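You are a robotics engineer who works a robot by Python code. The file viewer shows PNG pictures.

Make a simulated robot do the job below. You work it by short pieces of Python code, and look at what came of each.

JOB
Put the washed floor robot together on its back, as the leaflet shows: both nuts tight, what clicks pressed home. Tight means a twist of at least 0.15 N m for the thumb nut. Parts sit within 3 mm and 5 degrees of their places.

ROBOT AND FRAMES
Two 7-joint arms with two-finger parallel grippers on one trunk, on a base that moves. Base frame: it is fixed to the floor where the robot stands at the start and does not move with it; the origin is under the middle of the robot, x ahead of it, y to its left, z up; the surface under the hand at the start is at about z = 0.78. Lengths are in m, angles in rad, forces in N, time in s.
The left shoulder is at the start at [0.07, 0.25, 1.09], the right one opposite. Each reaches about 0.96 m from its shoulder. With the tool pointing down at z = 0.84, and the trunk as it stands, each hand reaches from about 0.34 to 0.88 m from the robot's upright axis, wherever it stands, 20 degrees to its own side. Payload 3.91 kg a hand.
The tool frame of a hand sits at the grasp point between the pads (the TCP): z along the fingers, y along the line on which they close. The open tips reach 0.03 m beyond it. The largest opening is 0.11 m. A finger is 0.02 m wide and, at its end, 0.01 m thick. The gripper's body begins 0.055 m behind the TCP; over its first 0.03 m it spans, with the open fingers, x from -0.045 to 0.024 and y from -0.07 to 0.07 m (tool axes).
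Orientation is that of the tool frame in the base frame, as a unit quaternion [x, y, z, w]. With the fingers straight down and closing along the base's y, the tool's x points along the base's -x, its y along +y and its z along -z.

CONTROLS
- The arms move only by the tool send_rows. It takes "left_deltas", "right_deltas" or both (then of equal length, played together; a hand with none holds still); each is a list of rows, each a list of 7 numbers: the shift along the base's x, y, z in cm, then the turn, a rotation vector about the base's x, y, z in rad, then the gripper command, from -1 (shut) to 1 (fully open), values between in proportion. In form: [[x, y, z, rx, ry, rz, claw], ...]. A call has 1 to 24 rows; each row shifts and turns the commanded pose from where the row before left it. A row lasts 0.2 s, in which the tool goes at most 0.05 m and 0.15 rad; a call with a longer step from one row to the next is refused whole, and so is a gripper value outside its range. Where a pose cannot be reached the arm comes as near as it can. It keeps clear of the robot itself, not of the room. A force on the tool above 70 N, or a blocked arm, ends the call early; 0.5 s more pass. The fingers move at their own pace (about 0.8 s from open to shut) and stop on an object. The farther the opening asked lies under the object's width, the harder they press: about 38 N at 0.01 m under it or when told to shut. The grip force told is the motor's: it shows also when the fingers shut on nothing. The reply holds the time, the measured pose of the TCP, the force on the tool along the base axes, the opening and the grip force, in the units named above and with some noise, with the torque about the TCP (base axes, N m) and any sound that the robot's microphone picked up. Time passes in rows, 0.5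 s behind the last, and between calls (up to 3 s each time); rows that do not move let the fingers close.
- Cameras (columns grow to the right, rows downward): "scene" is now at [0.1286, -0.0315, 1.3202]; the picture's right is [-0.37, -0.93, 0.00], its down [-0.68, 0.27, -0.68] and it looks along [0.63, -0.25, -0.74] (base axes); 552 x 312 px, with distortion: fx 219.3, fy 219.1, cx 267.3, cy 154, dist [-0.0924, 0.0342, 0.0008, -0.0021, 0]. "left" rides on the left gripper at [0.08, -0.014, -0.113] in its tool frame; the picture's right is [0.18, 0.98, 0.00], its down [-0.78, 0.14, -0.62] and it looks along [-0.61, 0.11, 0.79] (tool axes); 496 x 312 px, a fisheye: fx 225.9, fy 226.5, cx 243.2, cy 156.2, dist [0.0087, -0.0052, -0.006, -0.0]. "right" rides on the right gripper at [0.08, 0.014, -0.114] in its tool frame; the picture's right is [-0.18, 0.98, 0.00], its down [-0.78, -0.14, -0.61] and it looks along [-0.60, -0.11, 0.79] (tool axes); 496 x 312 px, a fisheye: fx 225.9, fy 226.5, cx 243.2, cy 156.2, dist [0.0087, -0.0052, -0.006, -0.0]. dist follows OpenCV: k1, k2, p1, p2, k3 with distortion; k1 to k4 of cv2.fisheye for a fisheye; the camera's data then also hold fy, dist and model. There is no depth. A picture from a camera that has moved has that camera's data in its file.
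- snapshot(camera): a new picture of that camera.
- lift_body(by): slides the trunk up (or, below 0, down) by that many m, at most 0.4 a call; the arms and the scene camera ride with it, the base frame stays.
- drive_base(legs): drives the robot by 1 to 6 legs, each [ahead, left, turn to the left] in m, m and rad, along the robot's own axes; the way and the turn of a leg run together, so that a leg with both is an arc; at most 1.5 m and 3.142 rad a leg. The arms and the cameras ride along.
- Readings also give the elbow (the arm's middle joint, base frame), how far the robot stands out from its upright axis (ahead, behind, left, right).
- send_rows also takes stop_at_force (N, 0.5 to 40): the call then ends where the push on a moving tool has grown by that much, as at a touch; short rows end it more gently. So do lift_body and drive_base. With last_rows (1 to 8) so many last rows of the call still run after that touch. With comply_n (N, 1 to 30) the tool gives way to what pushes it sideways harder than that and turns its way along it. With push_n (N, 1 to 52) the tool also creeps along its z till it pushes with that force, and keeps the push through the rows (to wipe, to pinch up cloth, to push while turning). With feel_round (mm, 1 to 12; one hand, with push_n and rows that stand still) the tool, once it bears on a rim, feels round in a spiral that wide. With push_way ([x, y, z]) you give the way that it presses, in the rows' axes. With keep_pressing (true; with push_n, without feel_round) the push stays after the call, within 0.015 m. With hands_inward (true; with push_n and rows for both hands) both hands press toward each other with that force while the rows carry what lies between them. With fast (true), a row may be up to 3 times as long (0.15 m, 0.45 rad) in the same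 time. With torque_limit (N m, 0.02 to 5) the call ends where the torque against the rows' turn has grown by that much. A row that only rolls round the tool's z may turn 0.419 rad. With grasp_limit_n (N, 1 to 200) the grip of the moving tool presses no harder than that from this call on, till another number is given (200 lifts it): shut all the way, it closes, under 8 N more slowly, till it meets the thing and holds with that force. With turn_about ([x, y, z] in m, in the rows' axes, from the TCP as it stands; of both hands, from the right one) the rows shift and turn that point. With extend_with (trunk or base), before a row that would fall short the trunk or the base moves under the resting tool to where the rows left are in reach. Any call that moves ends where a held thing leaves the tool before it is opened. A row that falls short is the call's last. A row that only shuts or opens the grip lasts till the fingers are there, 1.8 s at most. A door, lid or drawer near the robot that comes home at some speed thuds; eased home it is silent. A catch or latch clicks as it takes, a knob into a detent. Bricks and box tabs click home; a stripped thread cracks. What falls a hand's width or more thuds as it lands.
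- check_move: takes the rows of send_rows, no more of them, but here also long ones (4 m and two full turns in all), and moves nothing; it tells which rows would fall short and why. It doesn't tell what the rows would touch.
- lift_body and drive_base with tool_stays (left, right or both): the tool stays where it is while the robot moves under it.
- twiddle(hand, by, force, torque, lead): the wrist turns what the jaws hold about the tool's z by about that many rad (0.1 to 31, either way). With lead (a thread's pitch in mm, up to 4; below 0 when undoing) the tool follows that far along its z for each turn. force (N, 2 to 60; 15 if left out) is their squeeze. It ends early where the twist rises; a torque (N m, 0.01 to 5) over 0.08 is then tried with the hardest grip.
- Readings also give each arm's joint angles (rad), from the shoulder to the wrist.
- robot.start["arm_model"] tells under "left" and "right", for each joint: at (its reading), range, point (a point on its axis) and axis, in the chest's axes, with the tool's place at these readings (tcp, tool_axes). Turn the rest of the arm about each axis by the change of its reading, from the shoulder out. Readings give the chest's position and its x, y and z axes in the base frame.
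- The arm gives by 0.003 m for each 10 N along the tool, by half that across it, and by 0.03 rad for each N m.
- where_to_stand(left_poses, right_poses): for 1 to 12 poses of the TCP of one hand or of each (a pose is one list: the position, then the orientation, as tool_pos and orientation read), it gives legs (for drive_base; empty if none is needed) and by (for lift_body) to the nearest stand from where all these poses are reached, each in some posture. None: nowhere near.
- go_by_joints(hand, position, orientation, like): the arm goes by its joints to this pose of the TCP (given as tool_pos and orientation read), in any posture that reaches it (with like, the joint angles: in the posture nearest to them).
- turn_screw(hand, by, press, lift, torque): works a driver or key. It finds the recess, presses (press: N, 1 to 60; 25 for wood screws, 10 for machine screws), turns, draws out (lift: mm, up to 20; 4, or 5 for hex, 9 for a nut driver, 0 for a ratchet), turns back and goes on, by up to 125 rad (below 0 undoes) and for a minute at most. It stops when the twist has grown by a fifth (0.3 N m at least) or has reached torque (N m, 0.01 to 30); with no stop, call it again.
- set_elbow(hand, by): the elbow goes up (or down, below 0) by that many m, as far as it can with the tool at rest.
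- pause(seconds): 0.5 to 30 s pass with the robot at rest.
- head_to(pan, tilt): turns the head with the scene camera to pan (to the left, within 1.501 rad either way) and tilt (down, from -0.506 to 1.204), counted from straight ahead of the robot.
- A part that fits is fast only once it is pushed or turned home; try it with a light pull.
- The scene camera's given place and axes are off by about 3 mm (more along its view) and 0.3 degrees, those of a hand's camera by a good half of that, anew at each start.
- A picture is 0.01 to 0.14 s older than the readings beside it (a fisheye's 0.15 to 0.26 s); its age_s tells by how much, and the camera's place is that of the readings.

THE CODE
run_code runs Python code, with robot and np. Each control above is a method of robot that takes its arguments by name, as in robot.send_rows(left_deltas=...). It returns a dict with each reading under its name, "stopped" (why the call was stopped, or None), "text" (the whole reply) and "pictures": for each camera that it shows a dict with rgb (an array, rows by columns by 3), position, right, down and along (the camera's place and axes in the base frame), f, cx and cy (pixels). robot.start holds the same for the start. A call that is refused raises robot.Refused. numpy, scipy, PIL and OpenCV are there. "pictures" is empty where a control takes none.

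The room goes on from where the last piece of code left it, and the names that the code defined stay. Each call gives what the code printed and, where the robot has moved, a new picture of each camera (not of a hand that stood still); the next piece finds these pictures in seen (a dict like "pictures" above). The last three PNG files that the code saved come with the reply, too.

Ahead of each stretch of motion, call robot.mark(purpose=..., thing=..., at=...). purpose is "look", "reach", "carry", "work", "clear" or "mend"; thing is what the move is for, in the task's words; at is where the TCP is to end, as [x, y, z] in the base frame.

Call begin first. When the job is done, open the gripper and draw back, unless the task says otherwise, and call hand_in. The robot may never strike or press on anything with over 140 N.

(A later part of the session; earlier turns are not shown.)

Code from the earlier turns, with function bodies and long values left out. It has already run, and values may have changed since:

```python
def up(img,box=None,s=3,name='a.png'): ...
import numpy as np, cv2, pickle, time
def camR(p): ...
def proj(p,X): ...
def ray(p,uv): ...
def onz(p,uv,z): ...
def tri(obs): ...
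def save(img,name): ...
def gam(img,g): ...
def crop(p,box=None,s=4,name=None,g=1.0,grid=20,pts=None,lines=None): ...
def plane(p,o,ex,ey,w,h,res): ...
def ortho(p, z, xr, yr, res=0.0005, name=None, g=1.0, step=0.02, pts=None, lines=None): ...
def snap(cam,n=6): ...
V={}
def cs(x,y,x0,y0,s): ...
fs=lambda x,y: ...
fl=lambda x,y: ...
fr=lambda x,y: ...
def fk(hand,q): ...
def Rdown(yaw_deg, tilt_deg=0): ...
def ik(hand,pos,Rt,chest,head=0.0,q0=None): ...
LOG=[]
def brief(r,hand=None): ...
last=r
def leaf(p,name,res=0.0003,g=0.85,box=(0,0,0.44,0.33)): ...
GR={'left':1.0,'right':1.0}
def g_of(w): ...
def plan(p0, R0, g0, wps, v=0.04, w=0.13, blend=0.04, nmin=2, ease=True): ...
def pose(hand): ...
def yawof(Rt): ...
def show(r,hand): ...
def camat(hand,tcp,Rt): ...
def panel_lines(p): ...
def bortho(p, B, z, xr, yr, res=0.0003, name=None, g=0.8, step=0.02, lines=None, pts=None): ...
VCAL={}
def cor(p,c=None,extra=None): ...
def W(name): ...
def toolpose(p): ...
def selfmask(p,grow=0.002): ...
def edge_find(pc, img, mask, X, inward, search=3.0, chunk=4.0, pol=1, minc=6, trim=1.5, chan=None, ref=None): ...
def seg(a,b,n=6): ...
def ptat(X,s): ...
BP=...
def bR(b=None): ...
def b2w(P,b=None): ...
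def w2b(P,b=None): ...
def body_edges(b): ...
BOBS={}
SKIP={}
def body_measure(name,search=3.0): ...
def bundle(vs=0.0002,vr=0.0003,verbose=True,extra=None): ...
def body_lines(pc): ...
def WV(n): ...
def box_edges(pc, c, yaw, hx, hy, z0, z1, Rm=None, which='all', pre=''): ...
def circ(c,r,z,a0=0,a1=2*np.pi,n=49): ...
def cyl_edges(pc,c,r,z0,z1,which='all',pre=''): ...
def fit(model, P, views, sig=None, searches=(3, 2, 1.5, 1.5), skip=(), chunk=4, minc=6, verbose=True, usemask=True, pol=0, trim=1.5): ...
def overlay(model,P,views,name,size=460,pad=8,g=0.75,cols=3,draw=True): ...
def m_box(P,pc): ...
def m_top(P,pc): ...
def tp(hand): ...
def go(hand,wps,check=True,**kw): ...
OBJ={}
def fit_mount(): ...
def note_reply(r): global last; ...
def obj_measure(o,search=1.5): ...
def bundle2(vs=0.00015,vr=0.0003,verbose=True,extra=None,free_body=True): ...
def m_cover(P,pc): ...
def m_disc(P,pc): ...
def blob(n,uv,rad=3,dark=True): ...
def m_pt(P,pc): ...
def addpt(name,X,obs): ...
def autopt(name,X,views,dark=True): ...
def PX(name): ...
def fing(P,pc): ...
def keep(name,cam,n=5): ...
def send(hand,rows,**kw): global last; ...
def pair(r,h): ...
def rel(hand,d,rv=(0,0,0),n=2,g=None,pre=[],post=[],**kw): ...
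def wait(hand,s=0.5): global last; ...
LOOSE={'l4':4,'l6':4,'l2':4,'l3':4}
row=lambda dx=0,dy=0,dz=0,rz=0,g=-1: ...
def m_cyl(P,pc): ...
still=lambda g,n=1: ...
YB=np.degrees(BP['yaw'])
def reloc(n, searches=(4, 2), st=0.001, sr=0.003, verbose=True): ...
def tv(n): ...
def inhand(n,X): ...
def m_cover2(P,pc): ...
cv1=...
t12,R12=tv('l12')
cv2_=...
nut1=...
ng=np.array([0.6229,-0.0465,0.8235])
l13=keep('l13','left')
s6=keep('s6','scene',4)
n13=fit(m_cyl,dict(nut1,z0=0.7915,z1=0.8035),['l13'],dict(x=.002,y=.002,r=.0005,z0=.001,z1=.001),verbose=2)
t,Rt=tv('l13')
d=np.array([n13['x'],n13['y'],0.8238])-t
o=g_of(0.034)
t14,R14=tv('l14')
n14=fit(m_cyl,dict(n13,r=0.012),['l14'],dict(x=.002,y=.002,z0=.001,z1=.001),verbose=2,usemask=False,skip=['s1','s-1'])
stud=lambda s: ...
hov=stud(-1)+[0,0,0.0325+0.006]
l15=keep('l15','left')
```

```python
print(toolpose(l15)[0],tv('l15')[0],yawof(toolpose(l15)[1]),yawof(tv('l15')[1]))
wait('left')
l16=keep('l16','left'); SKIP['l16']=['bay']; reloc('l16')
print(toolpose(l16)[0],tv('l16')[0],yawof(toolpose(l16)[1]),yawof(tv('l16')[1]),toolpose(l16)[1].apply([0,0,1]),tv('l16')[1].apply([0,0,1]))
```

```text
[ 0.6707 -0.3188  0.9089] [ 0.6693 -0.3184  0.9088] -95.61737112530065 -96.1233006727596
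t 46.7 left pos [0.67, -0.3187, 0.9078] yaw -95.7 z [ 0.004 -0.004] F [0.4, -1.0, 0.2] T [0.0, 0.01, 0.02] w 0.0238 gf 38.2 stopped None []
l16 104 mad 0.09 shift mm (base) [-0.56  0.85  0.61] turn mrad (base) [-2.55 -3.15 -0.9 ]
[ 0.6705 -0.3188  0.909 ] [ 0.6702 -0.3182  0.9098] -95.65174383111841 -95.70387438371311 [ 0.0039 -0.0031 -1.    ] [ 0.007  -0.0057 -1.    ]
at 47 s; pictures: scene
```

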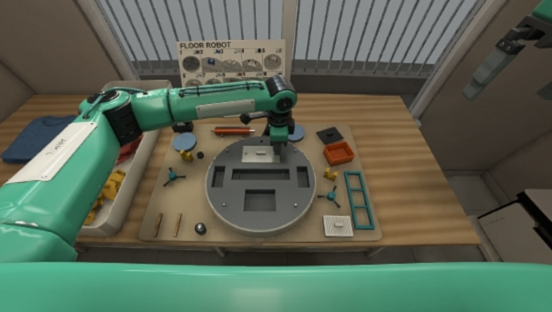

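```python
LOOSE.update({k:10 for k in ['l4','l6','l9','l10','l11','l13','l15']}); LOOSE.update(l5=4,l14=4)
for n in ['s2','s3','s4','s5']: BOBS[n]=[]; VCAL.pop(n,None)
OBJ['padR']['views']+=['l7','l8','l16']; obj_measure(OBJ['padR'])
bundle2(verbose=2)
t16,R16=tv('l16'); X=t16+R16.apply([0.001,0,0.0193])
def m_cylT(P,pc):
    E=cyl_edges(pc,(P['x'],P['y']),P['r'],P['z1']-P['h'],P['z1']); return E
n16=fit(m_cylT,dict(x=X[0],y=X[1],r=0.012,h=0.012,z1=X[2]),['l16'],dict(x=.002,y=.002,z1=.0007,r=0.0002),verbose=2,usemask=False,skip=['s1','s-1'],minc=4,chunk=3)
print(inhand('l16',[n16['x'],n16['y'],n16['z1']]),t16,R16.apply([0,0,1]),stud(-1))
cv3=fit(m_cover2,dict(cv2_),['l16'],dict(x=.002,y=.002,yaw=.02,z1=.002),verbose=2,pol=-1,skip=['h-1','h1'],trim=0.5,chunk=3)
overlay(m_cylT,n16,['l16'],'a.png',size=700,g=0.5)
```

```text
s0 ['body 58/0.12', 'ch1 4/0.06', 'ch2 4/0.15', 'label 3/0.17', 'padL 12/0.26', 'padR 8/0.11'] [ 0.06  0.01  0.01  0.    0.17 -0.02]
r0 ['body 53/0.14', 'ch1 4/0.06', 'ch2 4/0.01', 'label 4/0.14'] [ 0.06  0.01 -0.04 -0.01  0.13  0.06]
l0 ['body 60/0.11', 'n1 4/0.22', 'n2 4/0.15', 'label 5/0.03', 'padL 24/0.12', 'padR 16/0.18'] [-0.15  0.14 -0.09 -0.15 -0.16 -0.29]
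s1 ['body 63/0.08', 'ch1 4/0.05', 'ch2 4/0.02', 'label 4/0.12', 'padL 12/0.17', 'padR 11/0.15'] [-0.06 -0.   -0.   -0.01 -0.16  0.01]
l1 ['body 9/0.21', 'n2 4/0.16', 'padL 19/0.16', 'padR 21/0.15'] [ 0.15 -0.03 -0.07  0.09  0.34  0.15]
r1 ['body 72/0.08'] [-0.05  0.    0.03 -0.05 -0.14 -0.05]
l4 ['ch1 4/0.06', 'ch2 4/0.05', 'n1 4/0.05', 'n2 4/0.23', 'label 14/0.04', 'padL 32/0.07'] [ 0.08 -0.09  1.01  0.22 -2.58  0.  ]
l5 ['ch1 4/0.12', 'ch2 4/0.07', 'padL 31/0.07'] [-0.17 -0.49  1.05  0.34 -1.44 -0.47]
l6 ['body 113/0.05', 'padR 9/0.11'] [-0.61 -0.11 -0.89 -0.96  0.61  1.53]
l7 ['body 105/0.07', 'padR 8/0.17'] [-0.18 -0.01  0.03  0.02  0.06 -0.06]
l8 ['body 103/0.06', 'padR 4/0.16'] [-0.    0.02 -0.09  0.01 -0.04 -0.06]
l9 ['ch1 4/0.04', 'ch2 4/0.02', 'n1 4/0.16', 'n2 4/0.52', 'padL 15/0.08'] [-0.58 -0.32  1.82  0.48 -3.75  0.51]
l11 ['body 113/0.05'] [ 0.64  0.7   1.37 -0.34  0.46 -1.6 ]
l12 ['body 115/0.06'] [ 0.57 -0.01  0.18 -0.01  0.42  0.08]
l15 ['body 104/0.08'] [-0.94 -0.61 -0.41 -2.54 -5.14  8.02]
l16 ['body 104/0.09', 'padR 26/0.19'] [-0.35 -0.08 -0.04  0.06 -0.4   0.08]
body x 589.5±3.2, y -258.9±0.4, z 853.4±1.0, yaw -5.89±0.05, tx -0.6±0.8, ty 1.6±0.8, rx0 -11.0±3.2, rx1 30.0±3.2, rhy 89.4±0.1, bx0 -112.0±3.2, bx1 -43.2±3.2, bhy 44.4±0.1, wx0 -36.8±3.2, wx1 39.6±3.2, wy0 112.9±0.2, wy1 147.4±0.2, ax0 66.6±3.2, ax1 104.8±3.2, ahy 35.3±0.1, nd 12.4±0.3, nhy 13.4±0.2, cx 143.8±3.2, ch 4.0±0.1
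ch1 x 479.2±0.3, y -21.0±0.3, z 803.9±1.1
ch2 x 489.7±0.4, y 78.0±0.3, z 803.9±1.1
n1 x 622.4±0.4, y -46.5±0.5, z 803.7±1.3
n2 x 736.5±0.5, y -49.2±0.4, z 803.6±1.2
label x 571.5±0.3, y 39.6±0.3, yaw -6.23±0.81, hx 11.6±0.1, hy 8.7±0.1, z1 827.5±1.2
padL x 802.8±0.4, y 15.0±0.3, r 43.8±0.1, z1 805.2±1.2
padR x 811.1±0.4, y -403.8±0.5, r 43.8±0.1, z1 806.3±1.2
left [ 0.98 -0.02  0.87  0.9   2.65 -3.57] sd [0.27 0.68 0.87 1.02 0.75 0.73]
right [ 0.3   1.19 -0.94 -4.16 -0.64  1.04] sd [0.65 0.85 1.05 1.53 1.37 0.84]
scene [ 1.31  1.97  2.54 -0.95  3.29 -3.17] sd [1.06 1.13 1.02 1.42 1.51 1.  ]
  l16 {'far': 0.1, 'near': 0.2, 'bot': -0.3}
{'x': '670.5±0.1', 'y': '-317.7±0.4', 'z1': '889.6±0.6', 'r': '12.1±0.1'}
[0.0011 0.0003 0.0194] [ 0.6701 -0.3187  0.909 ] [ 0.0036 -0.0031 -1.    ] [ 0.6696 -0.3174  0.8683]
  l16 {'t0': -0.0, 't1': 0.0, 't3': -0.0}
{'x': '674.9±0.0', 'y': '-267.3±0.2', 'yaw': '-5.92±0.06', 'z1': '857.7±0.1'}
at 47 s; pictures: a.png
```

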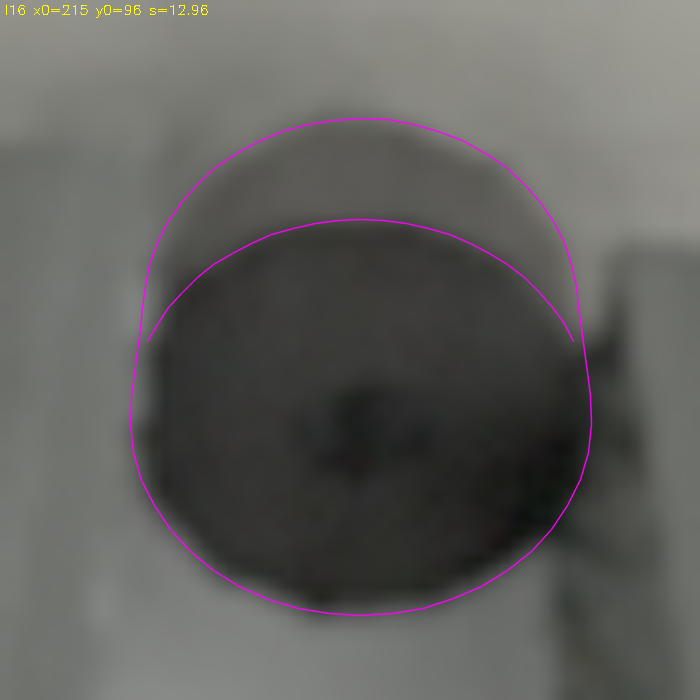

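```python
rows=[[-0.08,0.02,-0.3,0.003,0.0035,0,-1],row(dz=-0.002)]+[row(dz=-0.002)]*8
r=send('left',rows,stop_at_force=4)
print(tp('left')[0])
wait('left')
l17=keep('l17','left'); SKIP['l17']=['bay']; reloc('l17'); t17,R17=tv('l17'); X=t17+R17.apply([0.0011,0.0003,0.0194])
n17=fit(m_cylT,dict(n16,x=X[0],y=X[1],z1=X[2]),['l17'],dict(x=.002,y=.002,z1=.0007),verbose=2,usemask=False,skip=['s1','s-1'],minc=4,chunk=3)
print(t17,X,stud(-1))
overlay(m_cylT,n17,['l17'],'a.png',size=700,g=0.5,pad=25)
```

```text
t 48.4 left pos [0.6696, -0.3186, 0.9009] yaw -95.7 z [ 0.004 -0.004] F [0.0, 0.4, -0.3] T [0.01, 0.02, -0.02] w 0.0238 gf 38.0 stopped stopped in row 6 (left hand): the force on the tool changed by as much as was asked; the commanded pose now lies on the row's line, as far along as the tool got ["left joints allow a turn about the tool's z of: [2.618, -3.491]", "stopped in row 6 (left hand): the force on the tool changed by as much as was asked; the commanded pose now lies on the row's line, as far along as the tool got"]
[ 0.6688 -0.3181  0.9002]
t 48.9 left pos [0.6696, -0.3187, 0.901] yaw -95.7 z [ 0.004 -0.004] F [-0.1, 0.3, 0.5] T [0.02, 0.01, 0.01] w 0.0238 gf 38.2 stopped None []
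l17 106 mad 0.07 shift mm (base) [ 0.11 -0.84  0.07] turn mrad (base) [ 0.97 -0.58 -0.28]
  l17 {'far': 0.0, 'near': 0.4, 'bot': -0.2}
{'x': '669.5±0.1', 'y': '-318.0±0.2', 'z1': '880.8±0.4'}
[ 0.6691 -0.3188  0.9003] [ 0.6695 -0.3179  0.8809] [ 0.6696 -0.3174  0.8683]
at 49 s; pictures: scene, left, a.png
```

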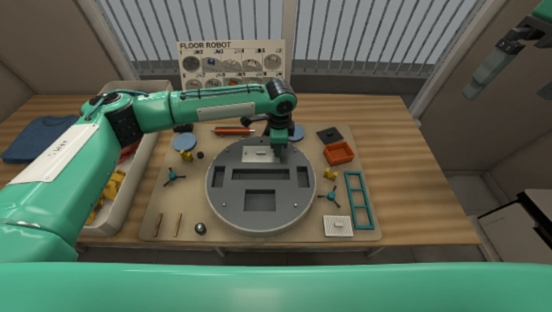

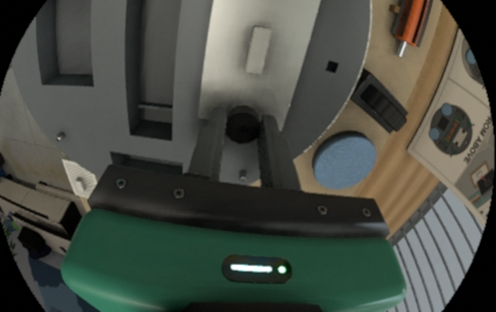

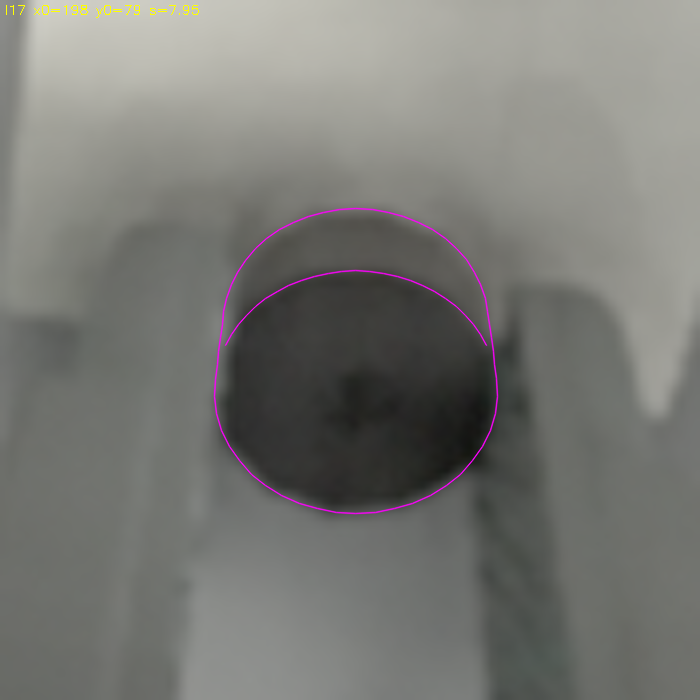

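```python
robot.mark(purpose='work',thing='thumb nut',at=[0.6696,-0.318,0.889])
rows=[row(0.0001,0.0005),row()]+[row(rz=-0.4)]*6+[row()]
print(robot.check_move(left_deltas=rows)['text'])
r=send('left',rows,push_n=6,turn_about=[0.0004,0.0009,-0.025],torque_limit=0.15)
print(r['text'])
wait('left')
l18=keep('l18','left'); SKIP['l18']=['bay']; reloc('l18'); t18,R18=tv('l18'); X=t18+R18.apply([0.0011,0.0003,0.0194])
n18=fit(m_cylT,dict(n16,x=X[0],y=X[1],z1=X[2]),['l18'],dict(x=.002,y=.002,z1=.0007),verbose=2,usemask=False,skip=['s1','s-1'],minc=4,chunk=3)
print(t18,X,stud(-1),toolpose(l18)[0])
crop(l18,(60,0,440,200),3.6,'a.png',g=0.7,lines=body_lines(WV('l18')));
```

```text
every row is in reach
t 51.2 left pos [0.6687, -0.316, 0.8918] yaw 126.4 z [0.    0.004] F [-2.7, 4.4, 5.4] T [0.01, -0.08, 0.0] w 0.0238 gf 37.5 stopped None ["left joints allow a turn about the tool's z of: [0.349, -5.934]"]
t: 51.2
left_tool_pos: [0.6687, -0.316, 0.8918]
left_orientation: [0.892, -0.451, -0.001, -0.002]
left_wrist_force: [-2.7, 4.4, 5.4]
left_torque: [0.01, -0.08, 0.0]
left_gripper_width: 0.0238
left_finger_force: 37.5
left_joint angles: [1.391, 0.223, -1.67, 1.538, 1.396, -1.429, -2.639]
left_elbow: [0.6012, 0.0455, 1.1395]
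right_tool_pos: [0.468, -0.6478, 1.2556]
right_orientation: [0.05, 0.999, 0.001, -0.001]
right_wrist_force: [-0.8, 0.4, 0.2]
right_torque: [0.02, 0.01, 0.04]
right_gripper_width: 0.11
right_finger_force: 0.1
right_joint angles: [2.147, 1.297, -1.515, 2.087, -1.101, 2.005, -2.241]
right_elbow: [0.2217, -0.8712, 1.2826]
left joints allow a turn about the tool's z of: [0.349, -5.934]
trunk travel left (down, up): [-0.648, 0.292]
robot x, y, heading: [0.1094, -0.2278, -0.104]
stands out: [0.656, 0.29, 0.386, 0.705]
chest position: [0.1133, -0.2293, 1.2129]
chest axes: [[0.9948, -0.1021, -0.0024], [0.1021, 0.9948, 0.001], [0.0023, -0.0012, 1.0]]
head pan, tilt: [0.0, 0.92]
t 51.8 left pos [0.6687, -0.316, 0.8918] yaw 126.4 z [0.    0.004] F [-2.9, 5.2, 6.3] T [0.02, 0.0, 0.01] w 0.0238 gf 38.1 stopped None []
l18 45 mad 0.07 shift mm (base) [ 0.81 -1.12 -0.33] turn mrad (base) [0.4  1.43 0.59]
  l18 {'far': 0.0, 'near': 0.3, 'bot': -0.1}
{'x': '668.8±0.2', 'y': '-317.5±0.2', 'z1': '871.6±0.4'}
[ 0.6684 -0.3166  0.8913] [ 0.6688 -0.3176  0.8719] [ 0.6696 -0.3174  0.8683] [ 0.6678 -0.3155  0.8915]
at 52 s; pictures: scene, left, a.png
```

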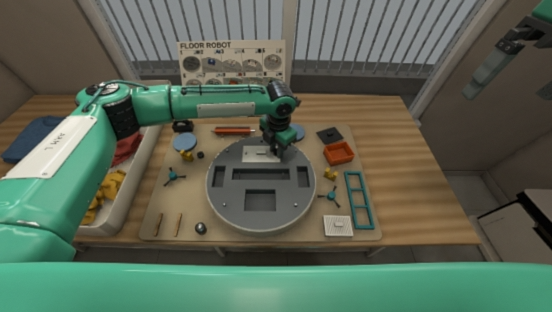

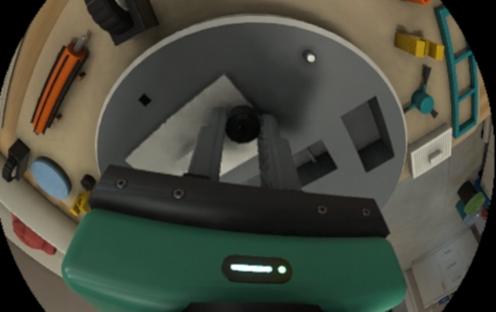

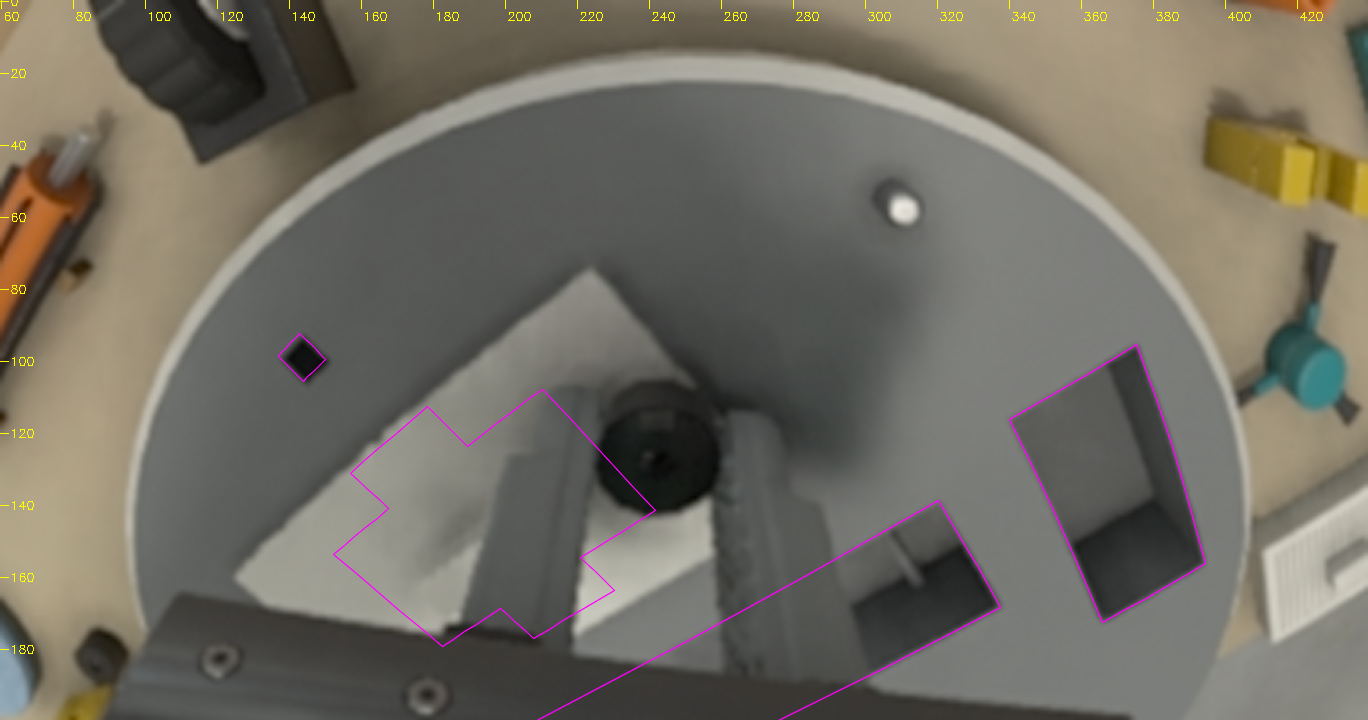

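```python
bundle2(verbose=1); fit_mount()
for n in ['l7','l8','l12','l16','l17','l18']:
    t,Rt=tv(n); print(n,np.round(VCAL[n]*1e3,2),t)
for n,P in [('l17',n17),('l18',n18)]:
    a=fit(m_cylT,P,[n],dict(x=.002,y=.002,z1=.0007),verbose=0,usemask=False,skip=['s1','s-1'],minc=4,chunk=3); X=[a['x'],a['y'],a['z1']]
    print(n,np.round(w2b(X)*1e3,1),np.round(inhand(n,X)*1e3,2))
print(stud(-1))
```

```text
body x 589.5±3.1, y -258.4±0.3, z 853.7±1.0, yaw -5.88±0.04
ch1 x 479.2±0.3, y -20.8±0.3, z 804.3±1.1
ch2 x 489.7±0.3, y 78.1±0.3, z 804.4±1.1
n1 x 622.2±0.4, y -46.2±0.4, z 804.1±1.2
n2 x 736.3±0.5, y -48.8±0.4, z 804.2±1.2
label x 571.4±0.3, y 39.8±0.2, yaw -6.22±0.81, hx 11.6±0.1, hy 8.7±0.1, z1 827.8±1.1
padL x 802.4±0.4, y 15.2±0.2, r 43.8±0.1, z1 805.8±1.1
padR x 811.0±0.3, y -403.2±0.4, r 43.8±0.1, z1 806.7±1.1
left [ 0.76 -0.37  0.49  0.19  3.59 -3.49] sd [0.19 0.65 0.83 0.79 0.59 0.58]
right [ 0.9   1.41 -0.51 -3.76 -0.02  0.81] sd [0.62 0.83 1.04 1.51 1.33 0.81]
scene [ 1.07  1.95  3.06 -0.81  2.91 -3.28] sd [1.04 1.11 1.01 1.39 1.46 0.95]
mount left 24 [  79.44  -14.68 -113.56] sd [0.89 0.68 0.82]
mount right 6 [  80.24   15.32 -115.24] sd [0.62 0.51 1.07]
l7 [-0.25 -0.07 -0.    0.07 -0.   -0.05] [ 0.6758 -0.2676  0.9102]
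l8 [-0.05  0.01 -0.14  0.03 -0.1  -0.08] [ 0.6743 -0.268   0.8709]
l12 [ 0.51 -0.04  0.13  0.01  0.36  0.09] [ 0.6748 -0.2683  0.8881]
l16 [-0.41 -0.19 -0.09  0.16 -0.47  0.12] [ 0.67   -0.3187  0.909 ]
l17 [ 0.12  0.24  0.15 -0.19  0.15 -0.08] [ 0.6691 -0.3185  0.9004]
l18 [ 0.01 -0.11 -0.02  0.07  0.01 -0.03] [ 0.6678 -0.3155  0.8915]
l17 [ 85.5 -50.3  27.2] [ 1.39  0.1  19.48]
l18 [ 84.6 -49.8  18.1] [ 1.36  0.05 19.73]
[ 0.6695 -0.3169  0.8687]
at 52 s; pictures: none, as the robot has not moved
```

```python
o=g_of(0.032)
rows=[row(0.0003,-0.0002,0.002),row(0.0002,-0.0001,0.0005,g=o),row(g=o)]+[row(rz=0.4,g=o)]*6+[row(g=o)]*2
send('left',rows); print(tp('left')[0])
def call(hand,f,**kw):
    global last
    r=f(**kw); last=r; show(r,hand); LOG.append((hand,str(f),kw,r['text'])); print({k:v for k,v in r.items() if not k.startswith(('left_','right_','chest','trunk','robot','stands','head','text','pictures'))}); return r
wait('left')
l19=keep('l19','left'); SKIP['l19']=['bay']; reloc('l19'); t19,R19=tv('l19')
n19=fit(m_cylT,n18,['l19'],dict(x=.002,y=.002,z1=.001),verbose=2,usemask=False,minc=4,chunk=3); X=[n19['x'],n19['y'],n19['z1']]
print(t19,np.round(w2b(X)*1e3,1),np.round(inhand('l19',X)*1e3,2))
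overlay(m_cylT,n19,['l19'],'a.png',size=700,g=0.5,pad=25)
```

```text
t 54.3 left pos [0.6689, -0.3159, 0.8903] yaw -95.8 z [-0.003  0.   ] F [-0.2, -0.8, 0.5] T [-0.01, 0.0, -0.02] w 0.0317 gf 0.1 stopped None ["left joints allow a turn about the tool's z of: [2.618, -3.491]"]
[ 0.6705 -0.3166  0.8907]
t 54.8 left pos [0.6689, -0.3158, 0.8904] yaw -95.8 z [-0.003  0.   ] F [-0.2, -0.3, 0.1] T [0.02, -0.02, 0.01] w 0.0317 gf 0.0 stopped None []
l19 94 mad 0.07 shift mm (base) [-1.12 -0.26  0.68] turn mrad (base) [-0.47  0.18 -2.26]
  l19 {'far': 0.1, 'near': 0.3, 'bot': -0.2, 's1': -1.2, 's-1': -1.0}
{'x': '669.3±0.1', 'y': '-316.5±0.2', 'z1': '873.0±0.4'}
[ 0.6692 -0.3168  0.8914] [ 85.3 -49.7  19.3] [ 0.32  0.04 18.39]
at 55 s; pictures: scene, left, a.png
```

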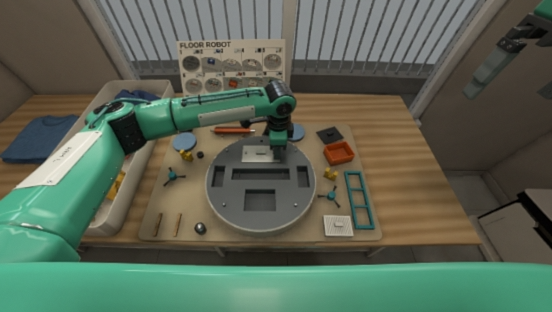

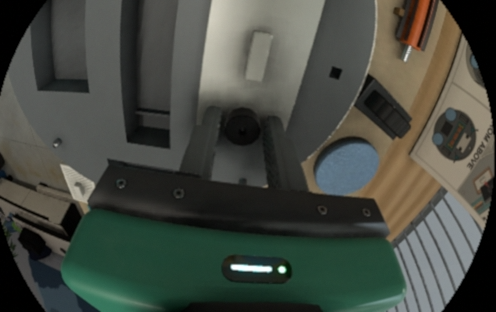

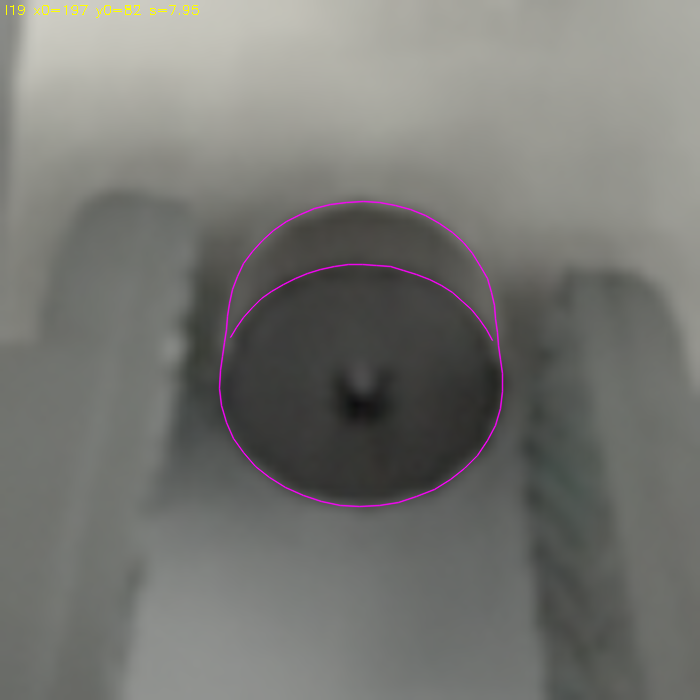

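```python
send('left',[row(0,0.0002,0.0015,g=g_of(0.028))])
r=call('left',robot.twiddle,hand='left',by=28,force=15,torque=0.22,lead=0.7)
print(r['text'])
```

```text
t 55.5 left pos [0.6688, -0.3169, 0.8919] yaw -95.8 z [-0.003  0.003] F [-0.1, 0.1, 0.5] T [0.04, -0.01, -0.04] w 0.0275 gf 0.1 stopped None ["left joints allow a turn about the tool's z of: [2.618, -3.491]"]
Traceback (most recent call last):
  File "code47", line 3, in <module>
    r=call('left',robot.twiddle,hand='left',by=28,force=15,torque=0.22,lead=0.7)
TypeError: call() got multiple values for argument 'hand'
at 56 s; pictures: scene, left
```

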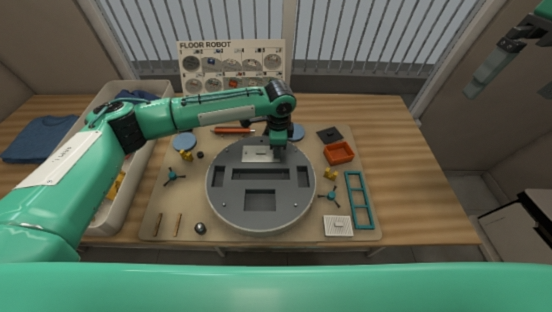

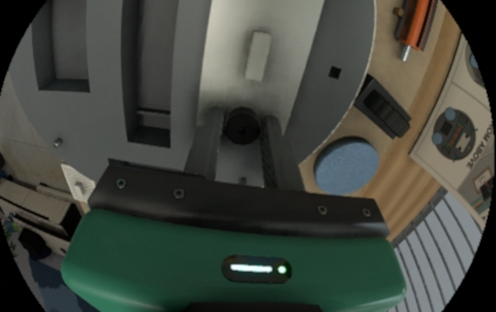

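```python
def twid(hand,**kw):
    global last
    r=robot.twiddle(hand=hand,**kw); last=r; show(r,hand); LOG.append((hand,'twiddle',kw,r['text'])); GR[hand]=g_of(r[hand+'_gripper_width']); return r
r=twid('left',by=28,force=15,torque=0.22,lead=0.7)
```

```text
t 120.0 left pos [0.6687, -0.317, 0.8904] yaw -166.9 z [-0.007  0.005] F [-0.1, 0.1, -0.2] T [-0.03, 0.0, -0.02] w 0.0376 gf 0.0 stopped the twist at the wrist rose to the torque asked for ['fingers rolled: 17.349', 'strokes: 8', 'stopped: the twist at the wrist rose to the torque asked for']
at 120 s; pictures: scene, left
```

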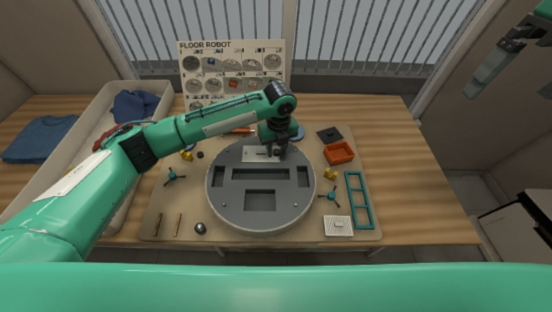

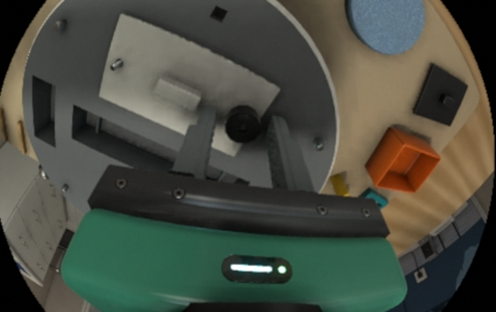

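```python
l20=keep('l20','left'); SKIP['l20']=['bay']; reloc('l20'); t20,R20=tv('l20')
n20=fit(m_cylT,dict(n19,z1=0.870),['l20'],dict(x=.002,y=.002,z1=.002),verbose=2,usemask=False,minc=4,chunk=3); X=[n20['x'],n20['y'],n20['z1']]
print(t20,np.round(w2b(X)*1e3,1),np.round(inhand('l20',X)*1e3,2))
cv4=fit(m_cover2,dict(cv3),['l20'],dict(x=.002,y=.002,yaw=.02,z1=.002),verbose=2,pol=-1,skip=['h-1','h1'],trim=0.5,chunk=3); print(np.round(w2b([cv4['x'],cv4['y'],cv4['z1']])*1e3,1))
s7=keep('s7','scene',4); SKIP['s7']=['bay','cas']; reloc('s7'); BOBS['s7']=[]
sl=b2w([0.0856,0.05,0]); pc=WV('l20')
crop(l20,(20,0,440,200),3.4,'a.png',g=0.7,lines=body_lines(pc)+[proj(pc,X) for X,i in m_cylT(n20,pc).values()]+[proj(pc,[sl,sl+[0,0,0.015]])]);
```

```text
l20 68 mad 0.08 shift mm (base) [ 1.26 -0.02 -0.07] turn mrad (base) [ 0.65  1.26 -0.48]
  l20 {'far': 0.1, 'near': 0.3, 'bot': -0.1, 's1': -0.6}
{'x': '669.8±0.2', 'y': '-316.9±0.1', 'z1': '871.0±0.4'}
[ 0.6687 -0.3171  0.891 ] [ 85.9 -50.   17.3] [ 1.3   0.17 19.95]
  l20 {'t0': -0.2, 't1': 0.1, 't2': -0.1, 't3': 0.2}
{'x': '675.2±0.0', 'y': '-267.1±0.0', 'yaw': '-5.77±0.05', 'z1': '858.0±0.1'}
[86.2  0.2  4.4]
s7 55 mad 0.07 shift mm (base) [ 0.05 -0.03 -0.07] turn mrad (base) [ 0.73 -0.15  0.08]
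at 120 s; pictures: a.png
```

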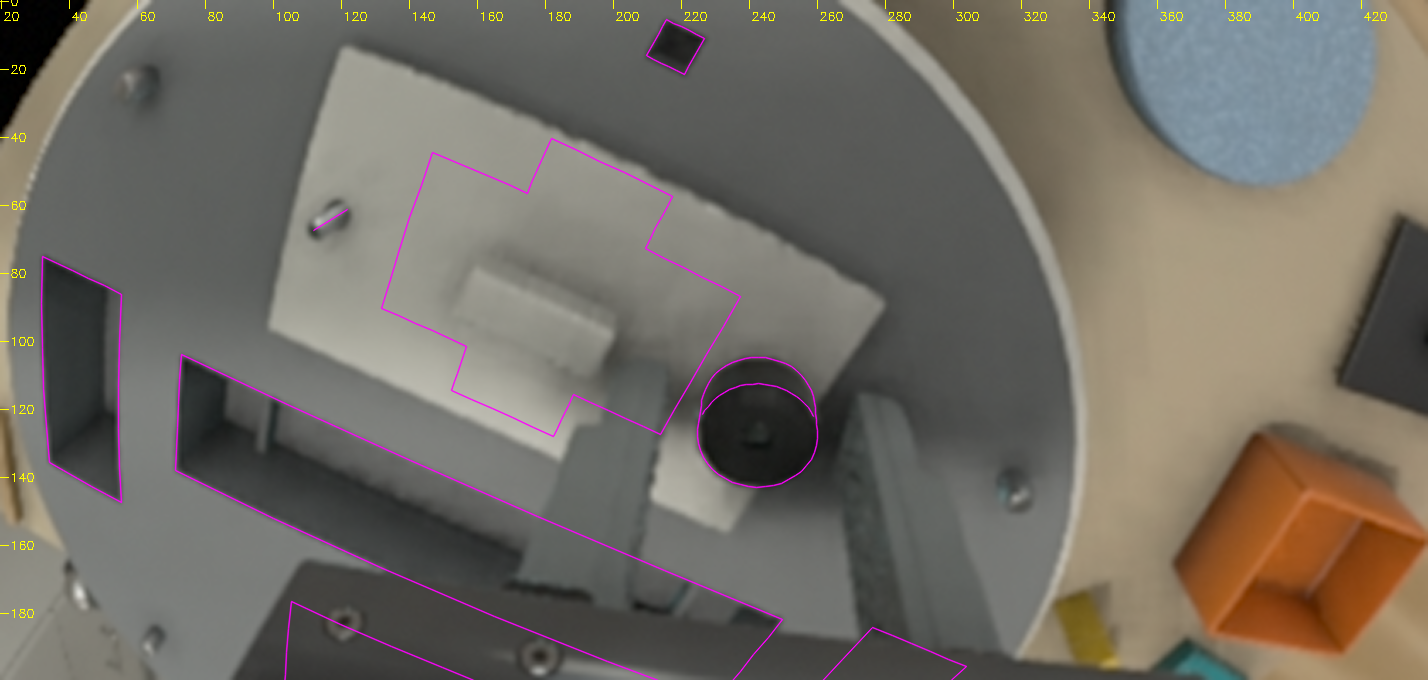

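```python
YB=np.degrees(BP['yaw'])
ng=np.array([0.7364,-0.049,0.8245]); o=g_of(0.040)
robot.mark(purpose='reach',thing='second thumb nut',at=ng.tolist())
t=tp('left')[0]
go('left',[(t+[0,0,0.035],None,o),([0.69,-0.24,0.935],Rdown(-145),o),([0.733,-0.07,0.915],Rdown(YB-90),o),(ng+[0,0,0.025],Rdown(YB-90),o)],blend=0.03)
wait('left')
l21=keep('l21','left')
n21=fit(m_cylT,dict(x=ng[0],y=ng[1],r=0.0121,h=0.012,z1=0.804),['l21'],dict(x=.002,y=.002,z1=.0007),verbose=2,chunk=3)
print(tv('l21')[0])
crop(l21,(130,0,440,200),4.5,'a.png',g=0.8,lines=[proj(WV('l21'),X) for X,i in m_cylT(n21,WV('l21')).values()]);
```

```text
t 123.3 left pos [0.7373, -0.0493, 0.8496] yaw -95.8 z [0.003 0.003] F [-0.2, -0.3, 0.0] T [-0.01, -0.01, 0.03] w 0.0394 gf 0.1 stopped None ["left joints allow a turn about the tool's z of: [2.269, -4.014]"]
   rows 14 at [ 0.737  -0.048   0.8505] err mm [0.6 1.  1. ]
t 123.8 left pos [0.7373, -0.0494, 0.8499] yaw -95.8 z [0.003 0.003] F [0.0, 0.0, -0.6] T [-0.01, 0.02, -0.03] w 0.0394 gf 0.0 stopped None []
  l21 {'far': 0.1, 'near': 0.4, 'bot': 0.1, 's1': -0.3, 's-1': -0.1}
{'x': '736.4±0.1', 'y': '-48.0±0.2', 'z1': '804.6±0.5'}
[ 0.7369 -0.048   0.8508]
at 124 s; pictures: scene, left, a.png
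```

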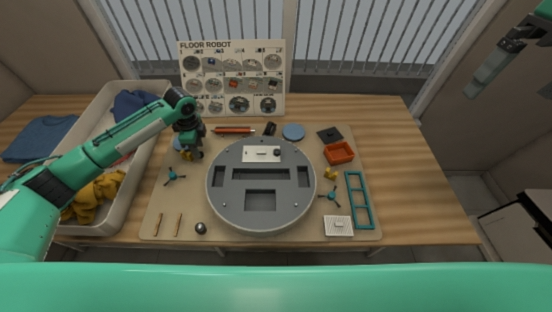

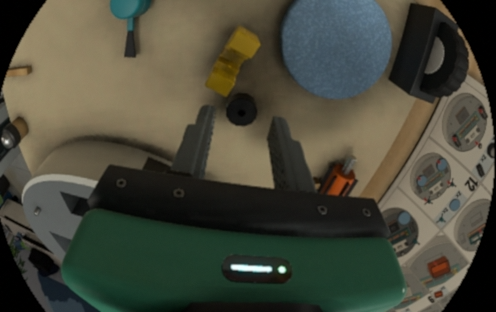

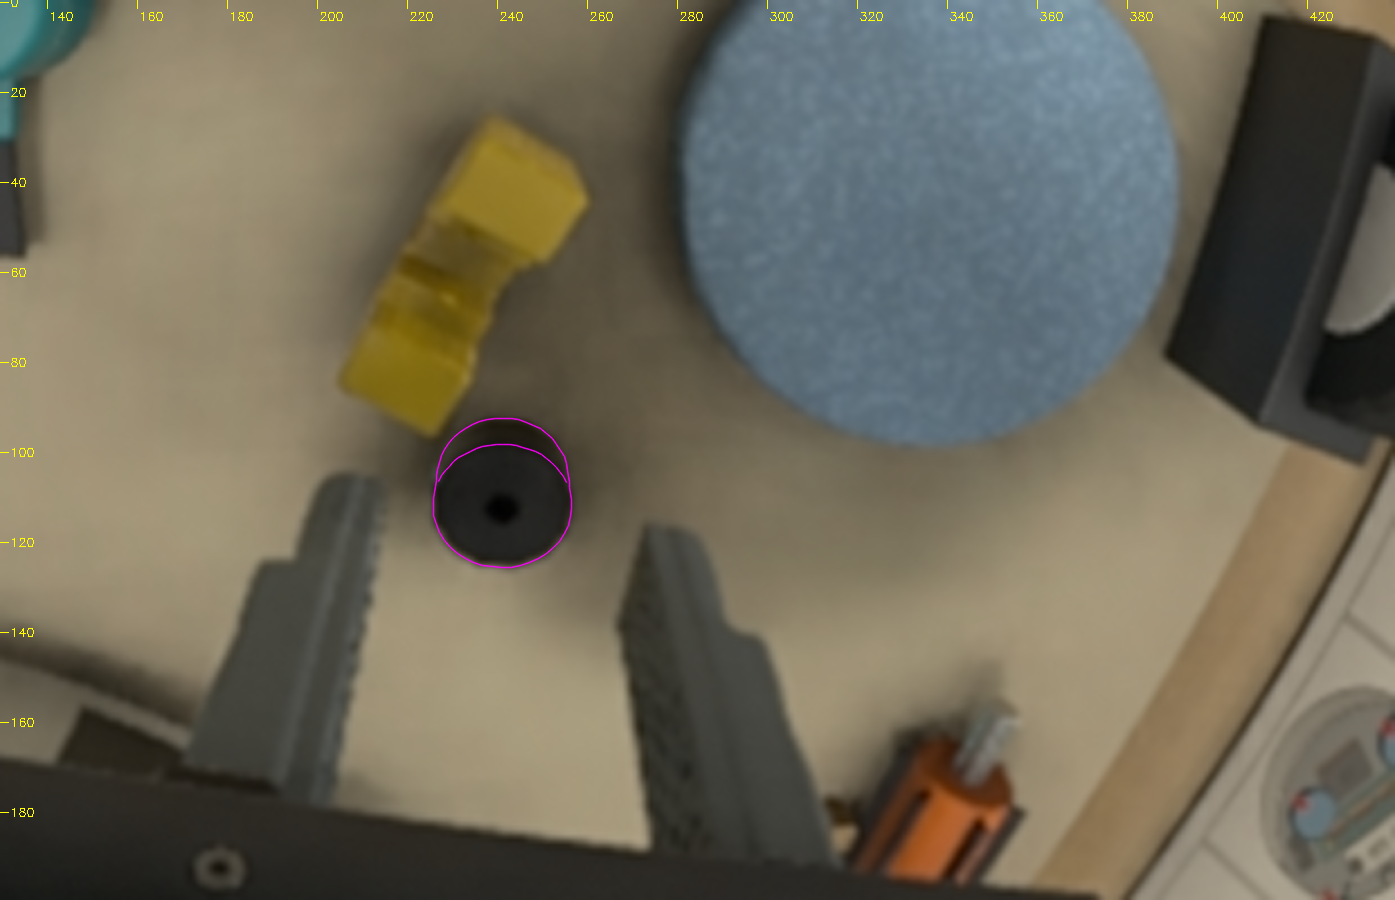

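```python
t,Rt=tv('l21'); d=np.array([n21['x'],n21['y'],n21['z1']+0.0205])-t; print(d)
o=g_of(0.034)
rel('left',d,n=3,g=o,post=still(o)+still(-1))
t=tp('left')[0]
hov=stud(1)+[0,0,0.0325+0.005]
robot.mark(purpose='carry',thing='second thumb nut',at=(hov-[0,0,0.014]).tolist())
go('left',[(t+[0,0,0.06],None,-1),([0.72,-0.10,0.922],None,-1),(hov+[0.006,0.02,0.014],None,-1),(hov,Rdown(YB-90),-1)],blend=0.03)
wait('left')
def nutview(n,s):
    keep(n,'left'); SKIP[n]=['bay']; reloc(n); t,Rt=tv(n); X=t+Rt.apply([0,0,0.0205])
    a=fit(m_cylT,dict(x=X[0],y=X[1],r=0.0121,h=0.012,z1=X[2]),[n],dict(x=.002,y=.002,z1=.001),verbose=2,usemask=False,skip=['s1','s-1'],minc=4,chunk=3); X=np.array([a['x'],a['y'],a['z1']])
    print('tcp',t,'z',Rt.apply([0,0,1]),'body',np.round(w2b(X)*1e3,1),'inhand',np.round(inhand(n,X)*1e3,2),'to stud',np.round((stud(s)-X)*1e3,1))
    pc=WV(n); crop(V[n],(100,0,400,200),4,'a.png',g=0.6,lines=body_lines(pc)+[proj(pc,X_) for X_,i in m_cylT(a,pc).values()]); return X
X22=nutview('l22',1)
```

```text
[-0.0005  0.0001 -0.0258]
t 125.1 left pos [0.7362, -0.0509, 0.8235] yaw -95.8 z [0.002 0.004] F [-0.3, 0.7, 0.7] T [-0.02, 0.0, 0.02] w 0.0231 gf 37.8 stopped None ["left joints allow a turn about the tool's z of: [2.269, -4.189]"]
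t 127.1 left pos [0.6793, -0.2175, 0.9063] yaw -95.8 z [0.002 0.004] F [-0.1, 0.0, 0.3] T [-0.02, 0.0, -0.01] w 0.0231 gf 38.2 stopped None ["left joints allow a turn about the tool's z of: [2.618, -3.491]"]
   rows 8 at [ 0.6778 -0.217   0.9058] err mm [-1.9  0.4 -0.3]
t 127.6 left pos [0.6792, -0.2176, 0.9064] yaw -95.8 z [0.002 0.004] F [0.6, -0.3, -1.2] T [-0.04, -0.02, 0.02] w 0.0231 gf 37.9 stopped None []
l22 102 mad 0.06 shift mm (base) [ 0.6  -0.16  0.01] turn mrad (base) [-1.62 -1.75  0.1 ]
  l22 {'far': 0.1, 'near': 0.5, 'bot': -0.1}
{'x': '678.7±0.1', 'y': '-217.0±0.2', 'z1': '886.4±0.4'}
tcp [ 0.6786 -0.2173  0.9061] z [ 0.0015  0.0033 -1.    ] body [84.5 50.2 32.8] inhand [ 0.21  0.12 19.68] to stud [  1.   -0.4 -17.8]
at 128 s; pictures: scene, left, a.png
```

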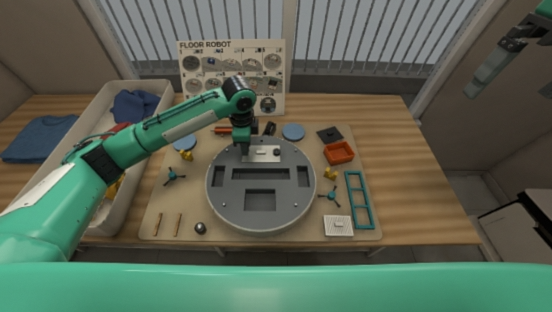

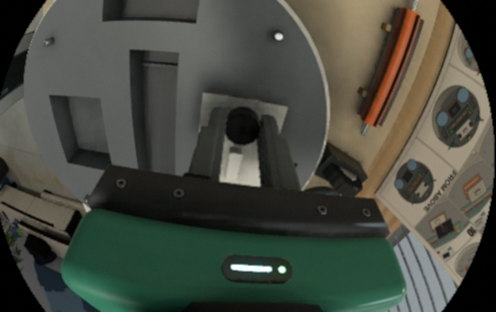

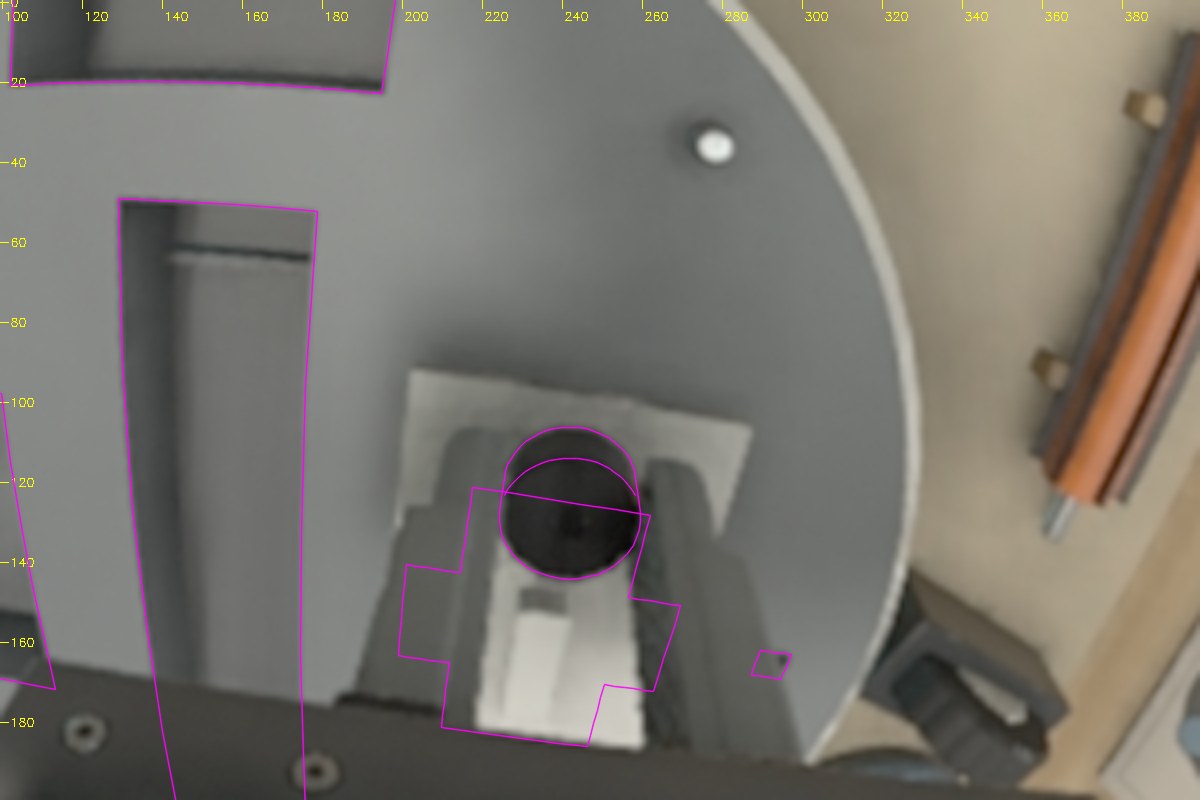

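```python
rows=[[0.10,-0.03,-0.15,-0.002,0.001,0,-1],row(dz=-0.0015)]+[row(dz=-0.002)]*7
r=send('left',rows,stop_at_force=4)
print(tp('left')[0])
```

```text
t 129.9 left pos [0.6798, -0.2181, 0.891] yaw -95.8 z [-0.001  0.004] F [-2.3, -0.3, 0.3] T [0.01, 0.06, 0.03] w 0.0232 gf 38.0 stopped stopped in row 9 (left hand): the force on the tool changed by as much as was asked; the commanded pose now lies on the row's line, as far along as the tool got ["left joints allow a turn about the tool's z of: [2.618, -3.665]", "stopped in row 9 (left hand): the force on the tool changed by as much as was asked; the commanded pose now lies on the row's line, as far along as the tool got"]
[ 0.6807 -0.2167  0.8922]
at 130 s; pictures: scene, left
```

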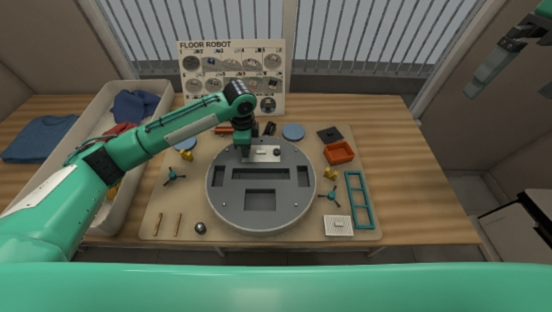

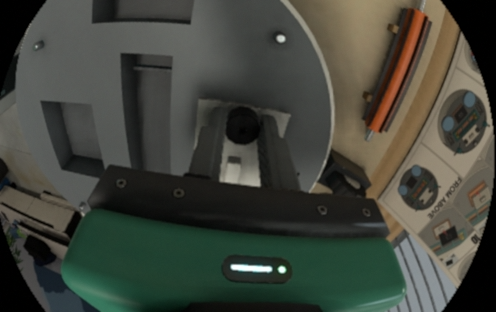

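```python
robot.mark(purpose='work',thing='second thumb nut',at=[0.6797,-0.2174,0.890])
r=send('left',[row(-0.0003,0)]+[row(rz=-0.4)]*6,push_n=5,torque_limit=0.15)
o=g_of(0.031)
F=np.array(r['left_wrist_force']); c=np.clip(F[:2]*0.00015,-0.0006,0.0006)
send('left',[row(c[0],c[1],0.002),row(0,0,0.001,g=o),row(g=o)]+[row(rz=0.4,g=o)]*6+[row(g=g_of(0.028))])
wait('left')
X23=nutview('l23',1)
```

```text
t 132.0 left pos [0.6798, -0.2178, 0.8907] yaw 126.6 z [-0.004  0.004] F [-3.8, 4.2, 7.6] T [-0.05, 0.1, 0.01] w 0.0232 gf 38.0 stopped None ["left joints allow a turn about the tool's z of: [0.175, -5.934]"]
t 134.7 left pos [0.6799, -0.2176, 0.8926] yaw -96.0 z [-0.003 -0.003] F [-0.8, 0.2, -0.2] T [-0.03, 0.0, 0.01] w 0.0282 gf 0.1 stopped None ["left joints allow a turn about the tool's z of: [2.618, -3.491]"]
t 135.2 left pos [0.6799, -0.2176, 0.8926] yaw -96.0 z [-0.002 -0.004] F [0.5, 1.1, 0.5] T [0.0, 0.03, 0.0] w 0.0282 gf 0.0 stopped None []
l23 99 mad 0.07 shift mm (base) [-0.79 -0.22 -0.17] turn mrad (base) [-2.86 -0.62  2.09]
  l23 {'far': -0.0, 'near': 0.4, 'bot': -0.1}
{'x': '679.6±0.1', 'y': '-217.4±0.3', 'z1': '872.7±0.4'}
tcp [ 0.6788 -0.2164  0.8934] z [-0.0018 -0.004  -1.    ] body [85.4 50.  19.1] inhand [-0.83  0.94 20.72] to stud [ 0.2  0.  -4.1]
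at 135 s; pictures: scene, left, a.png
```

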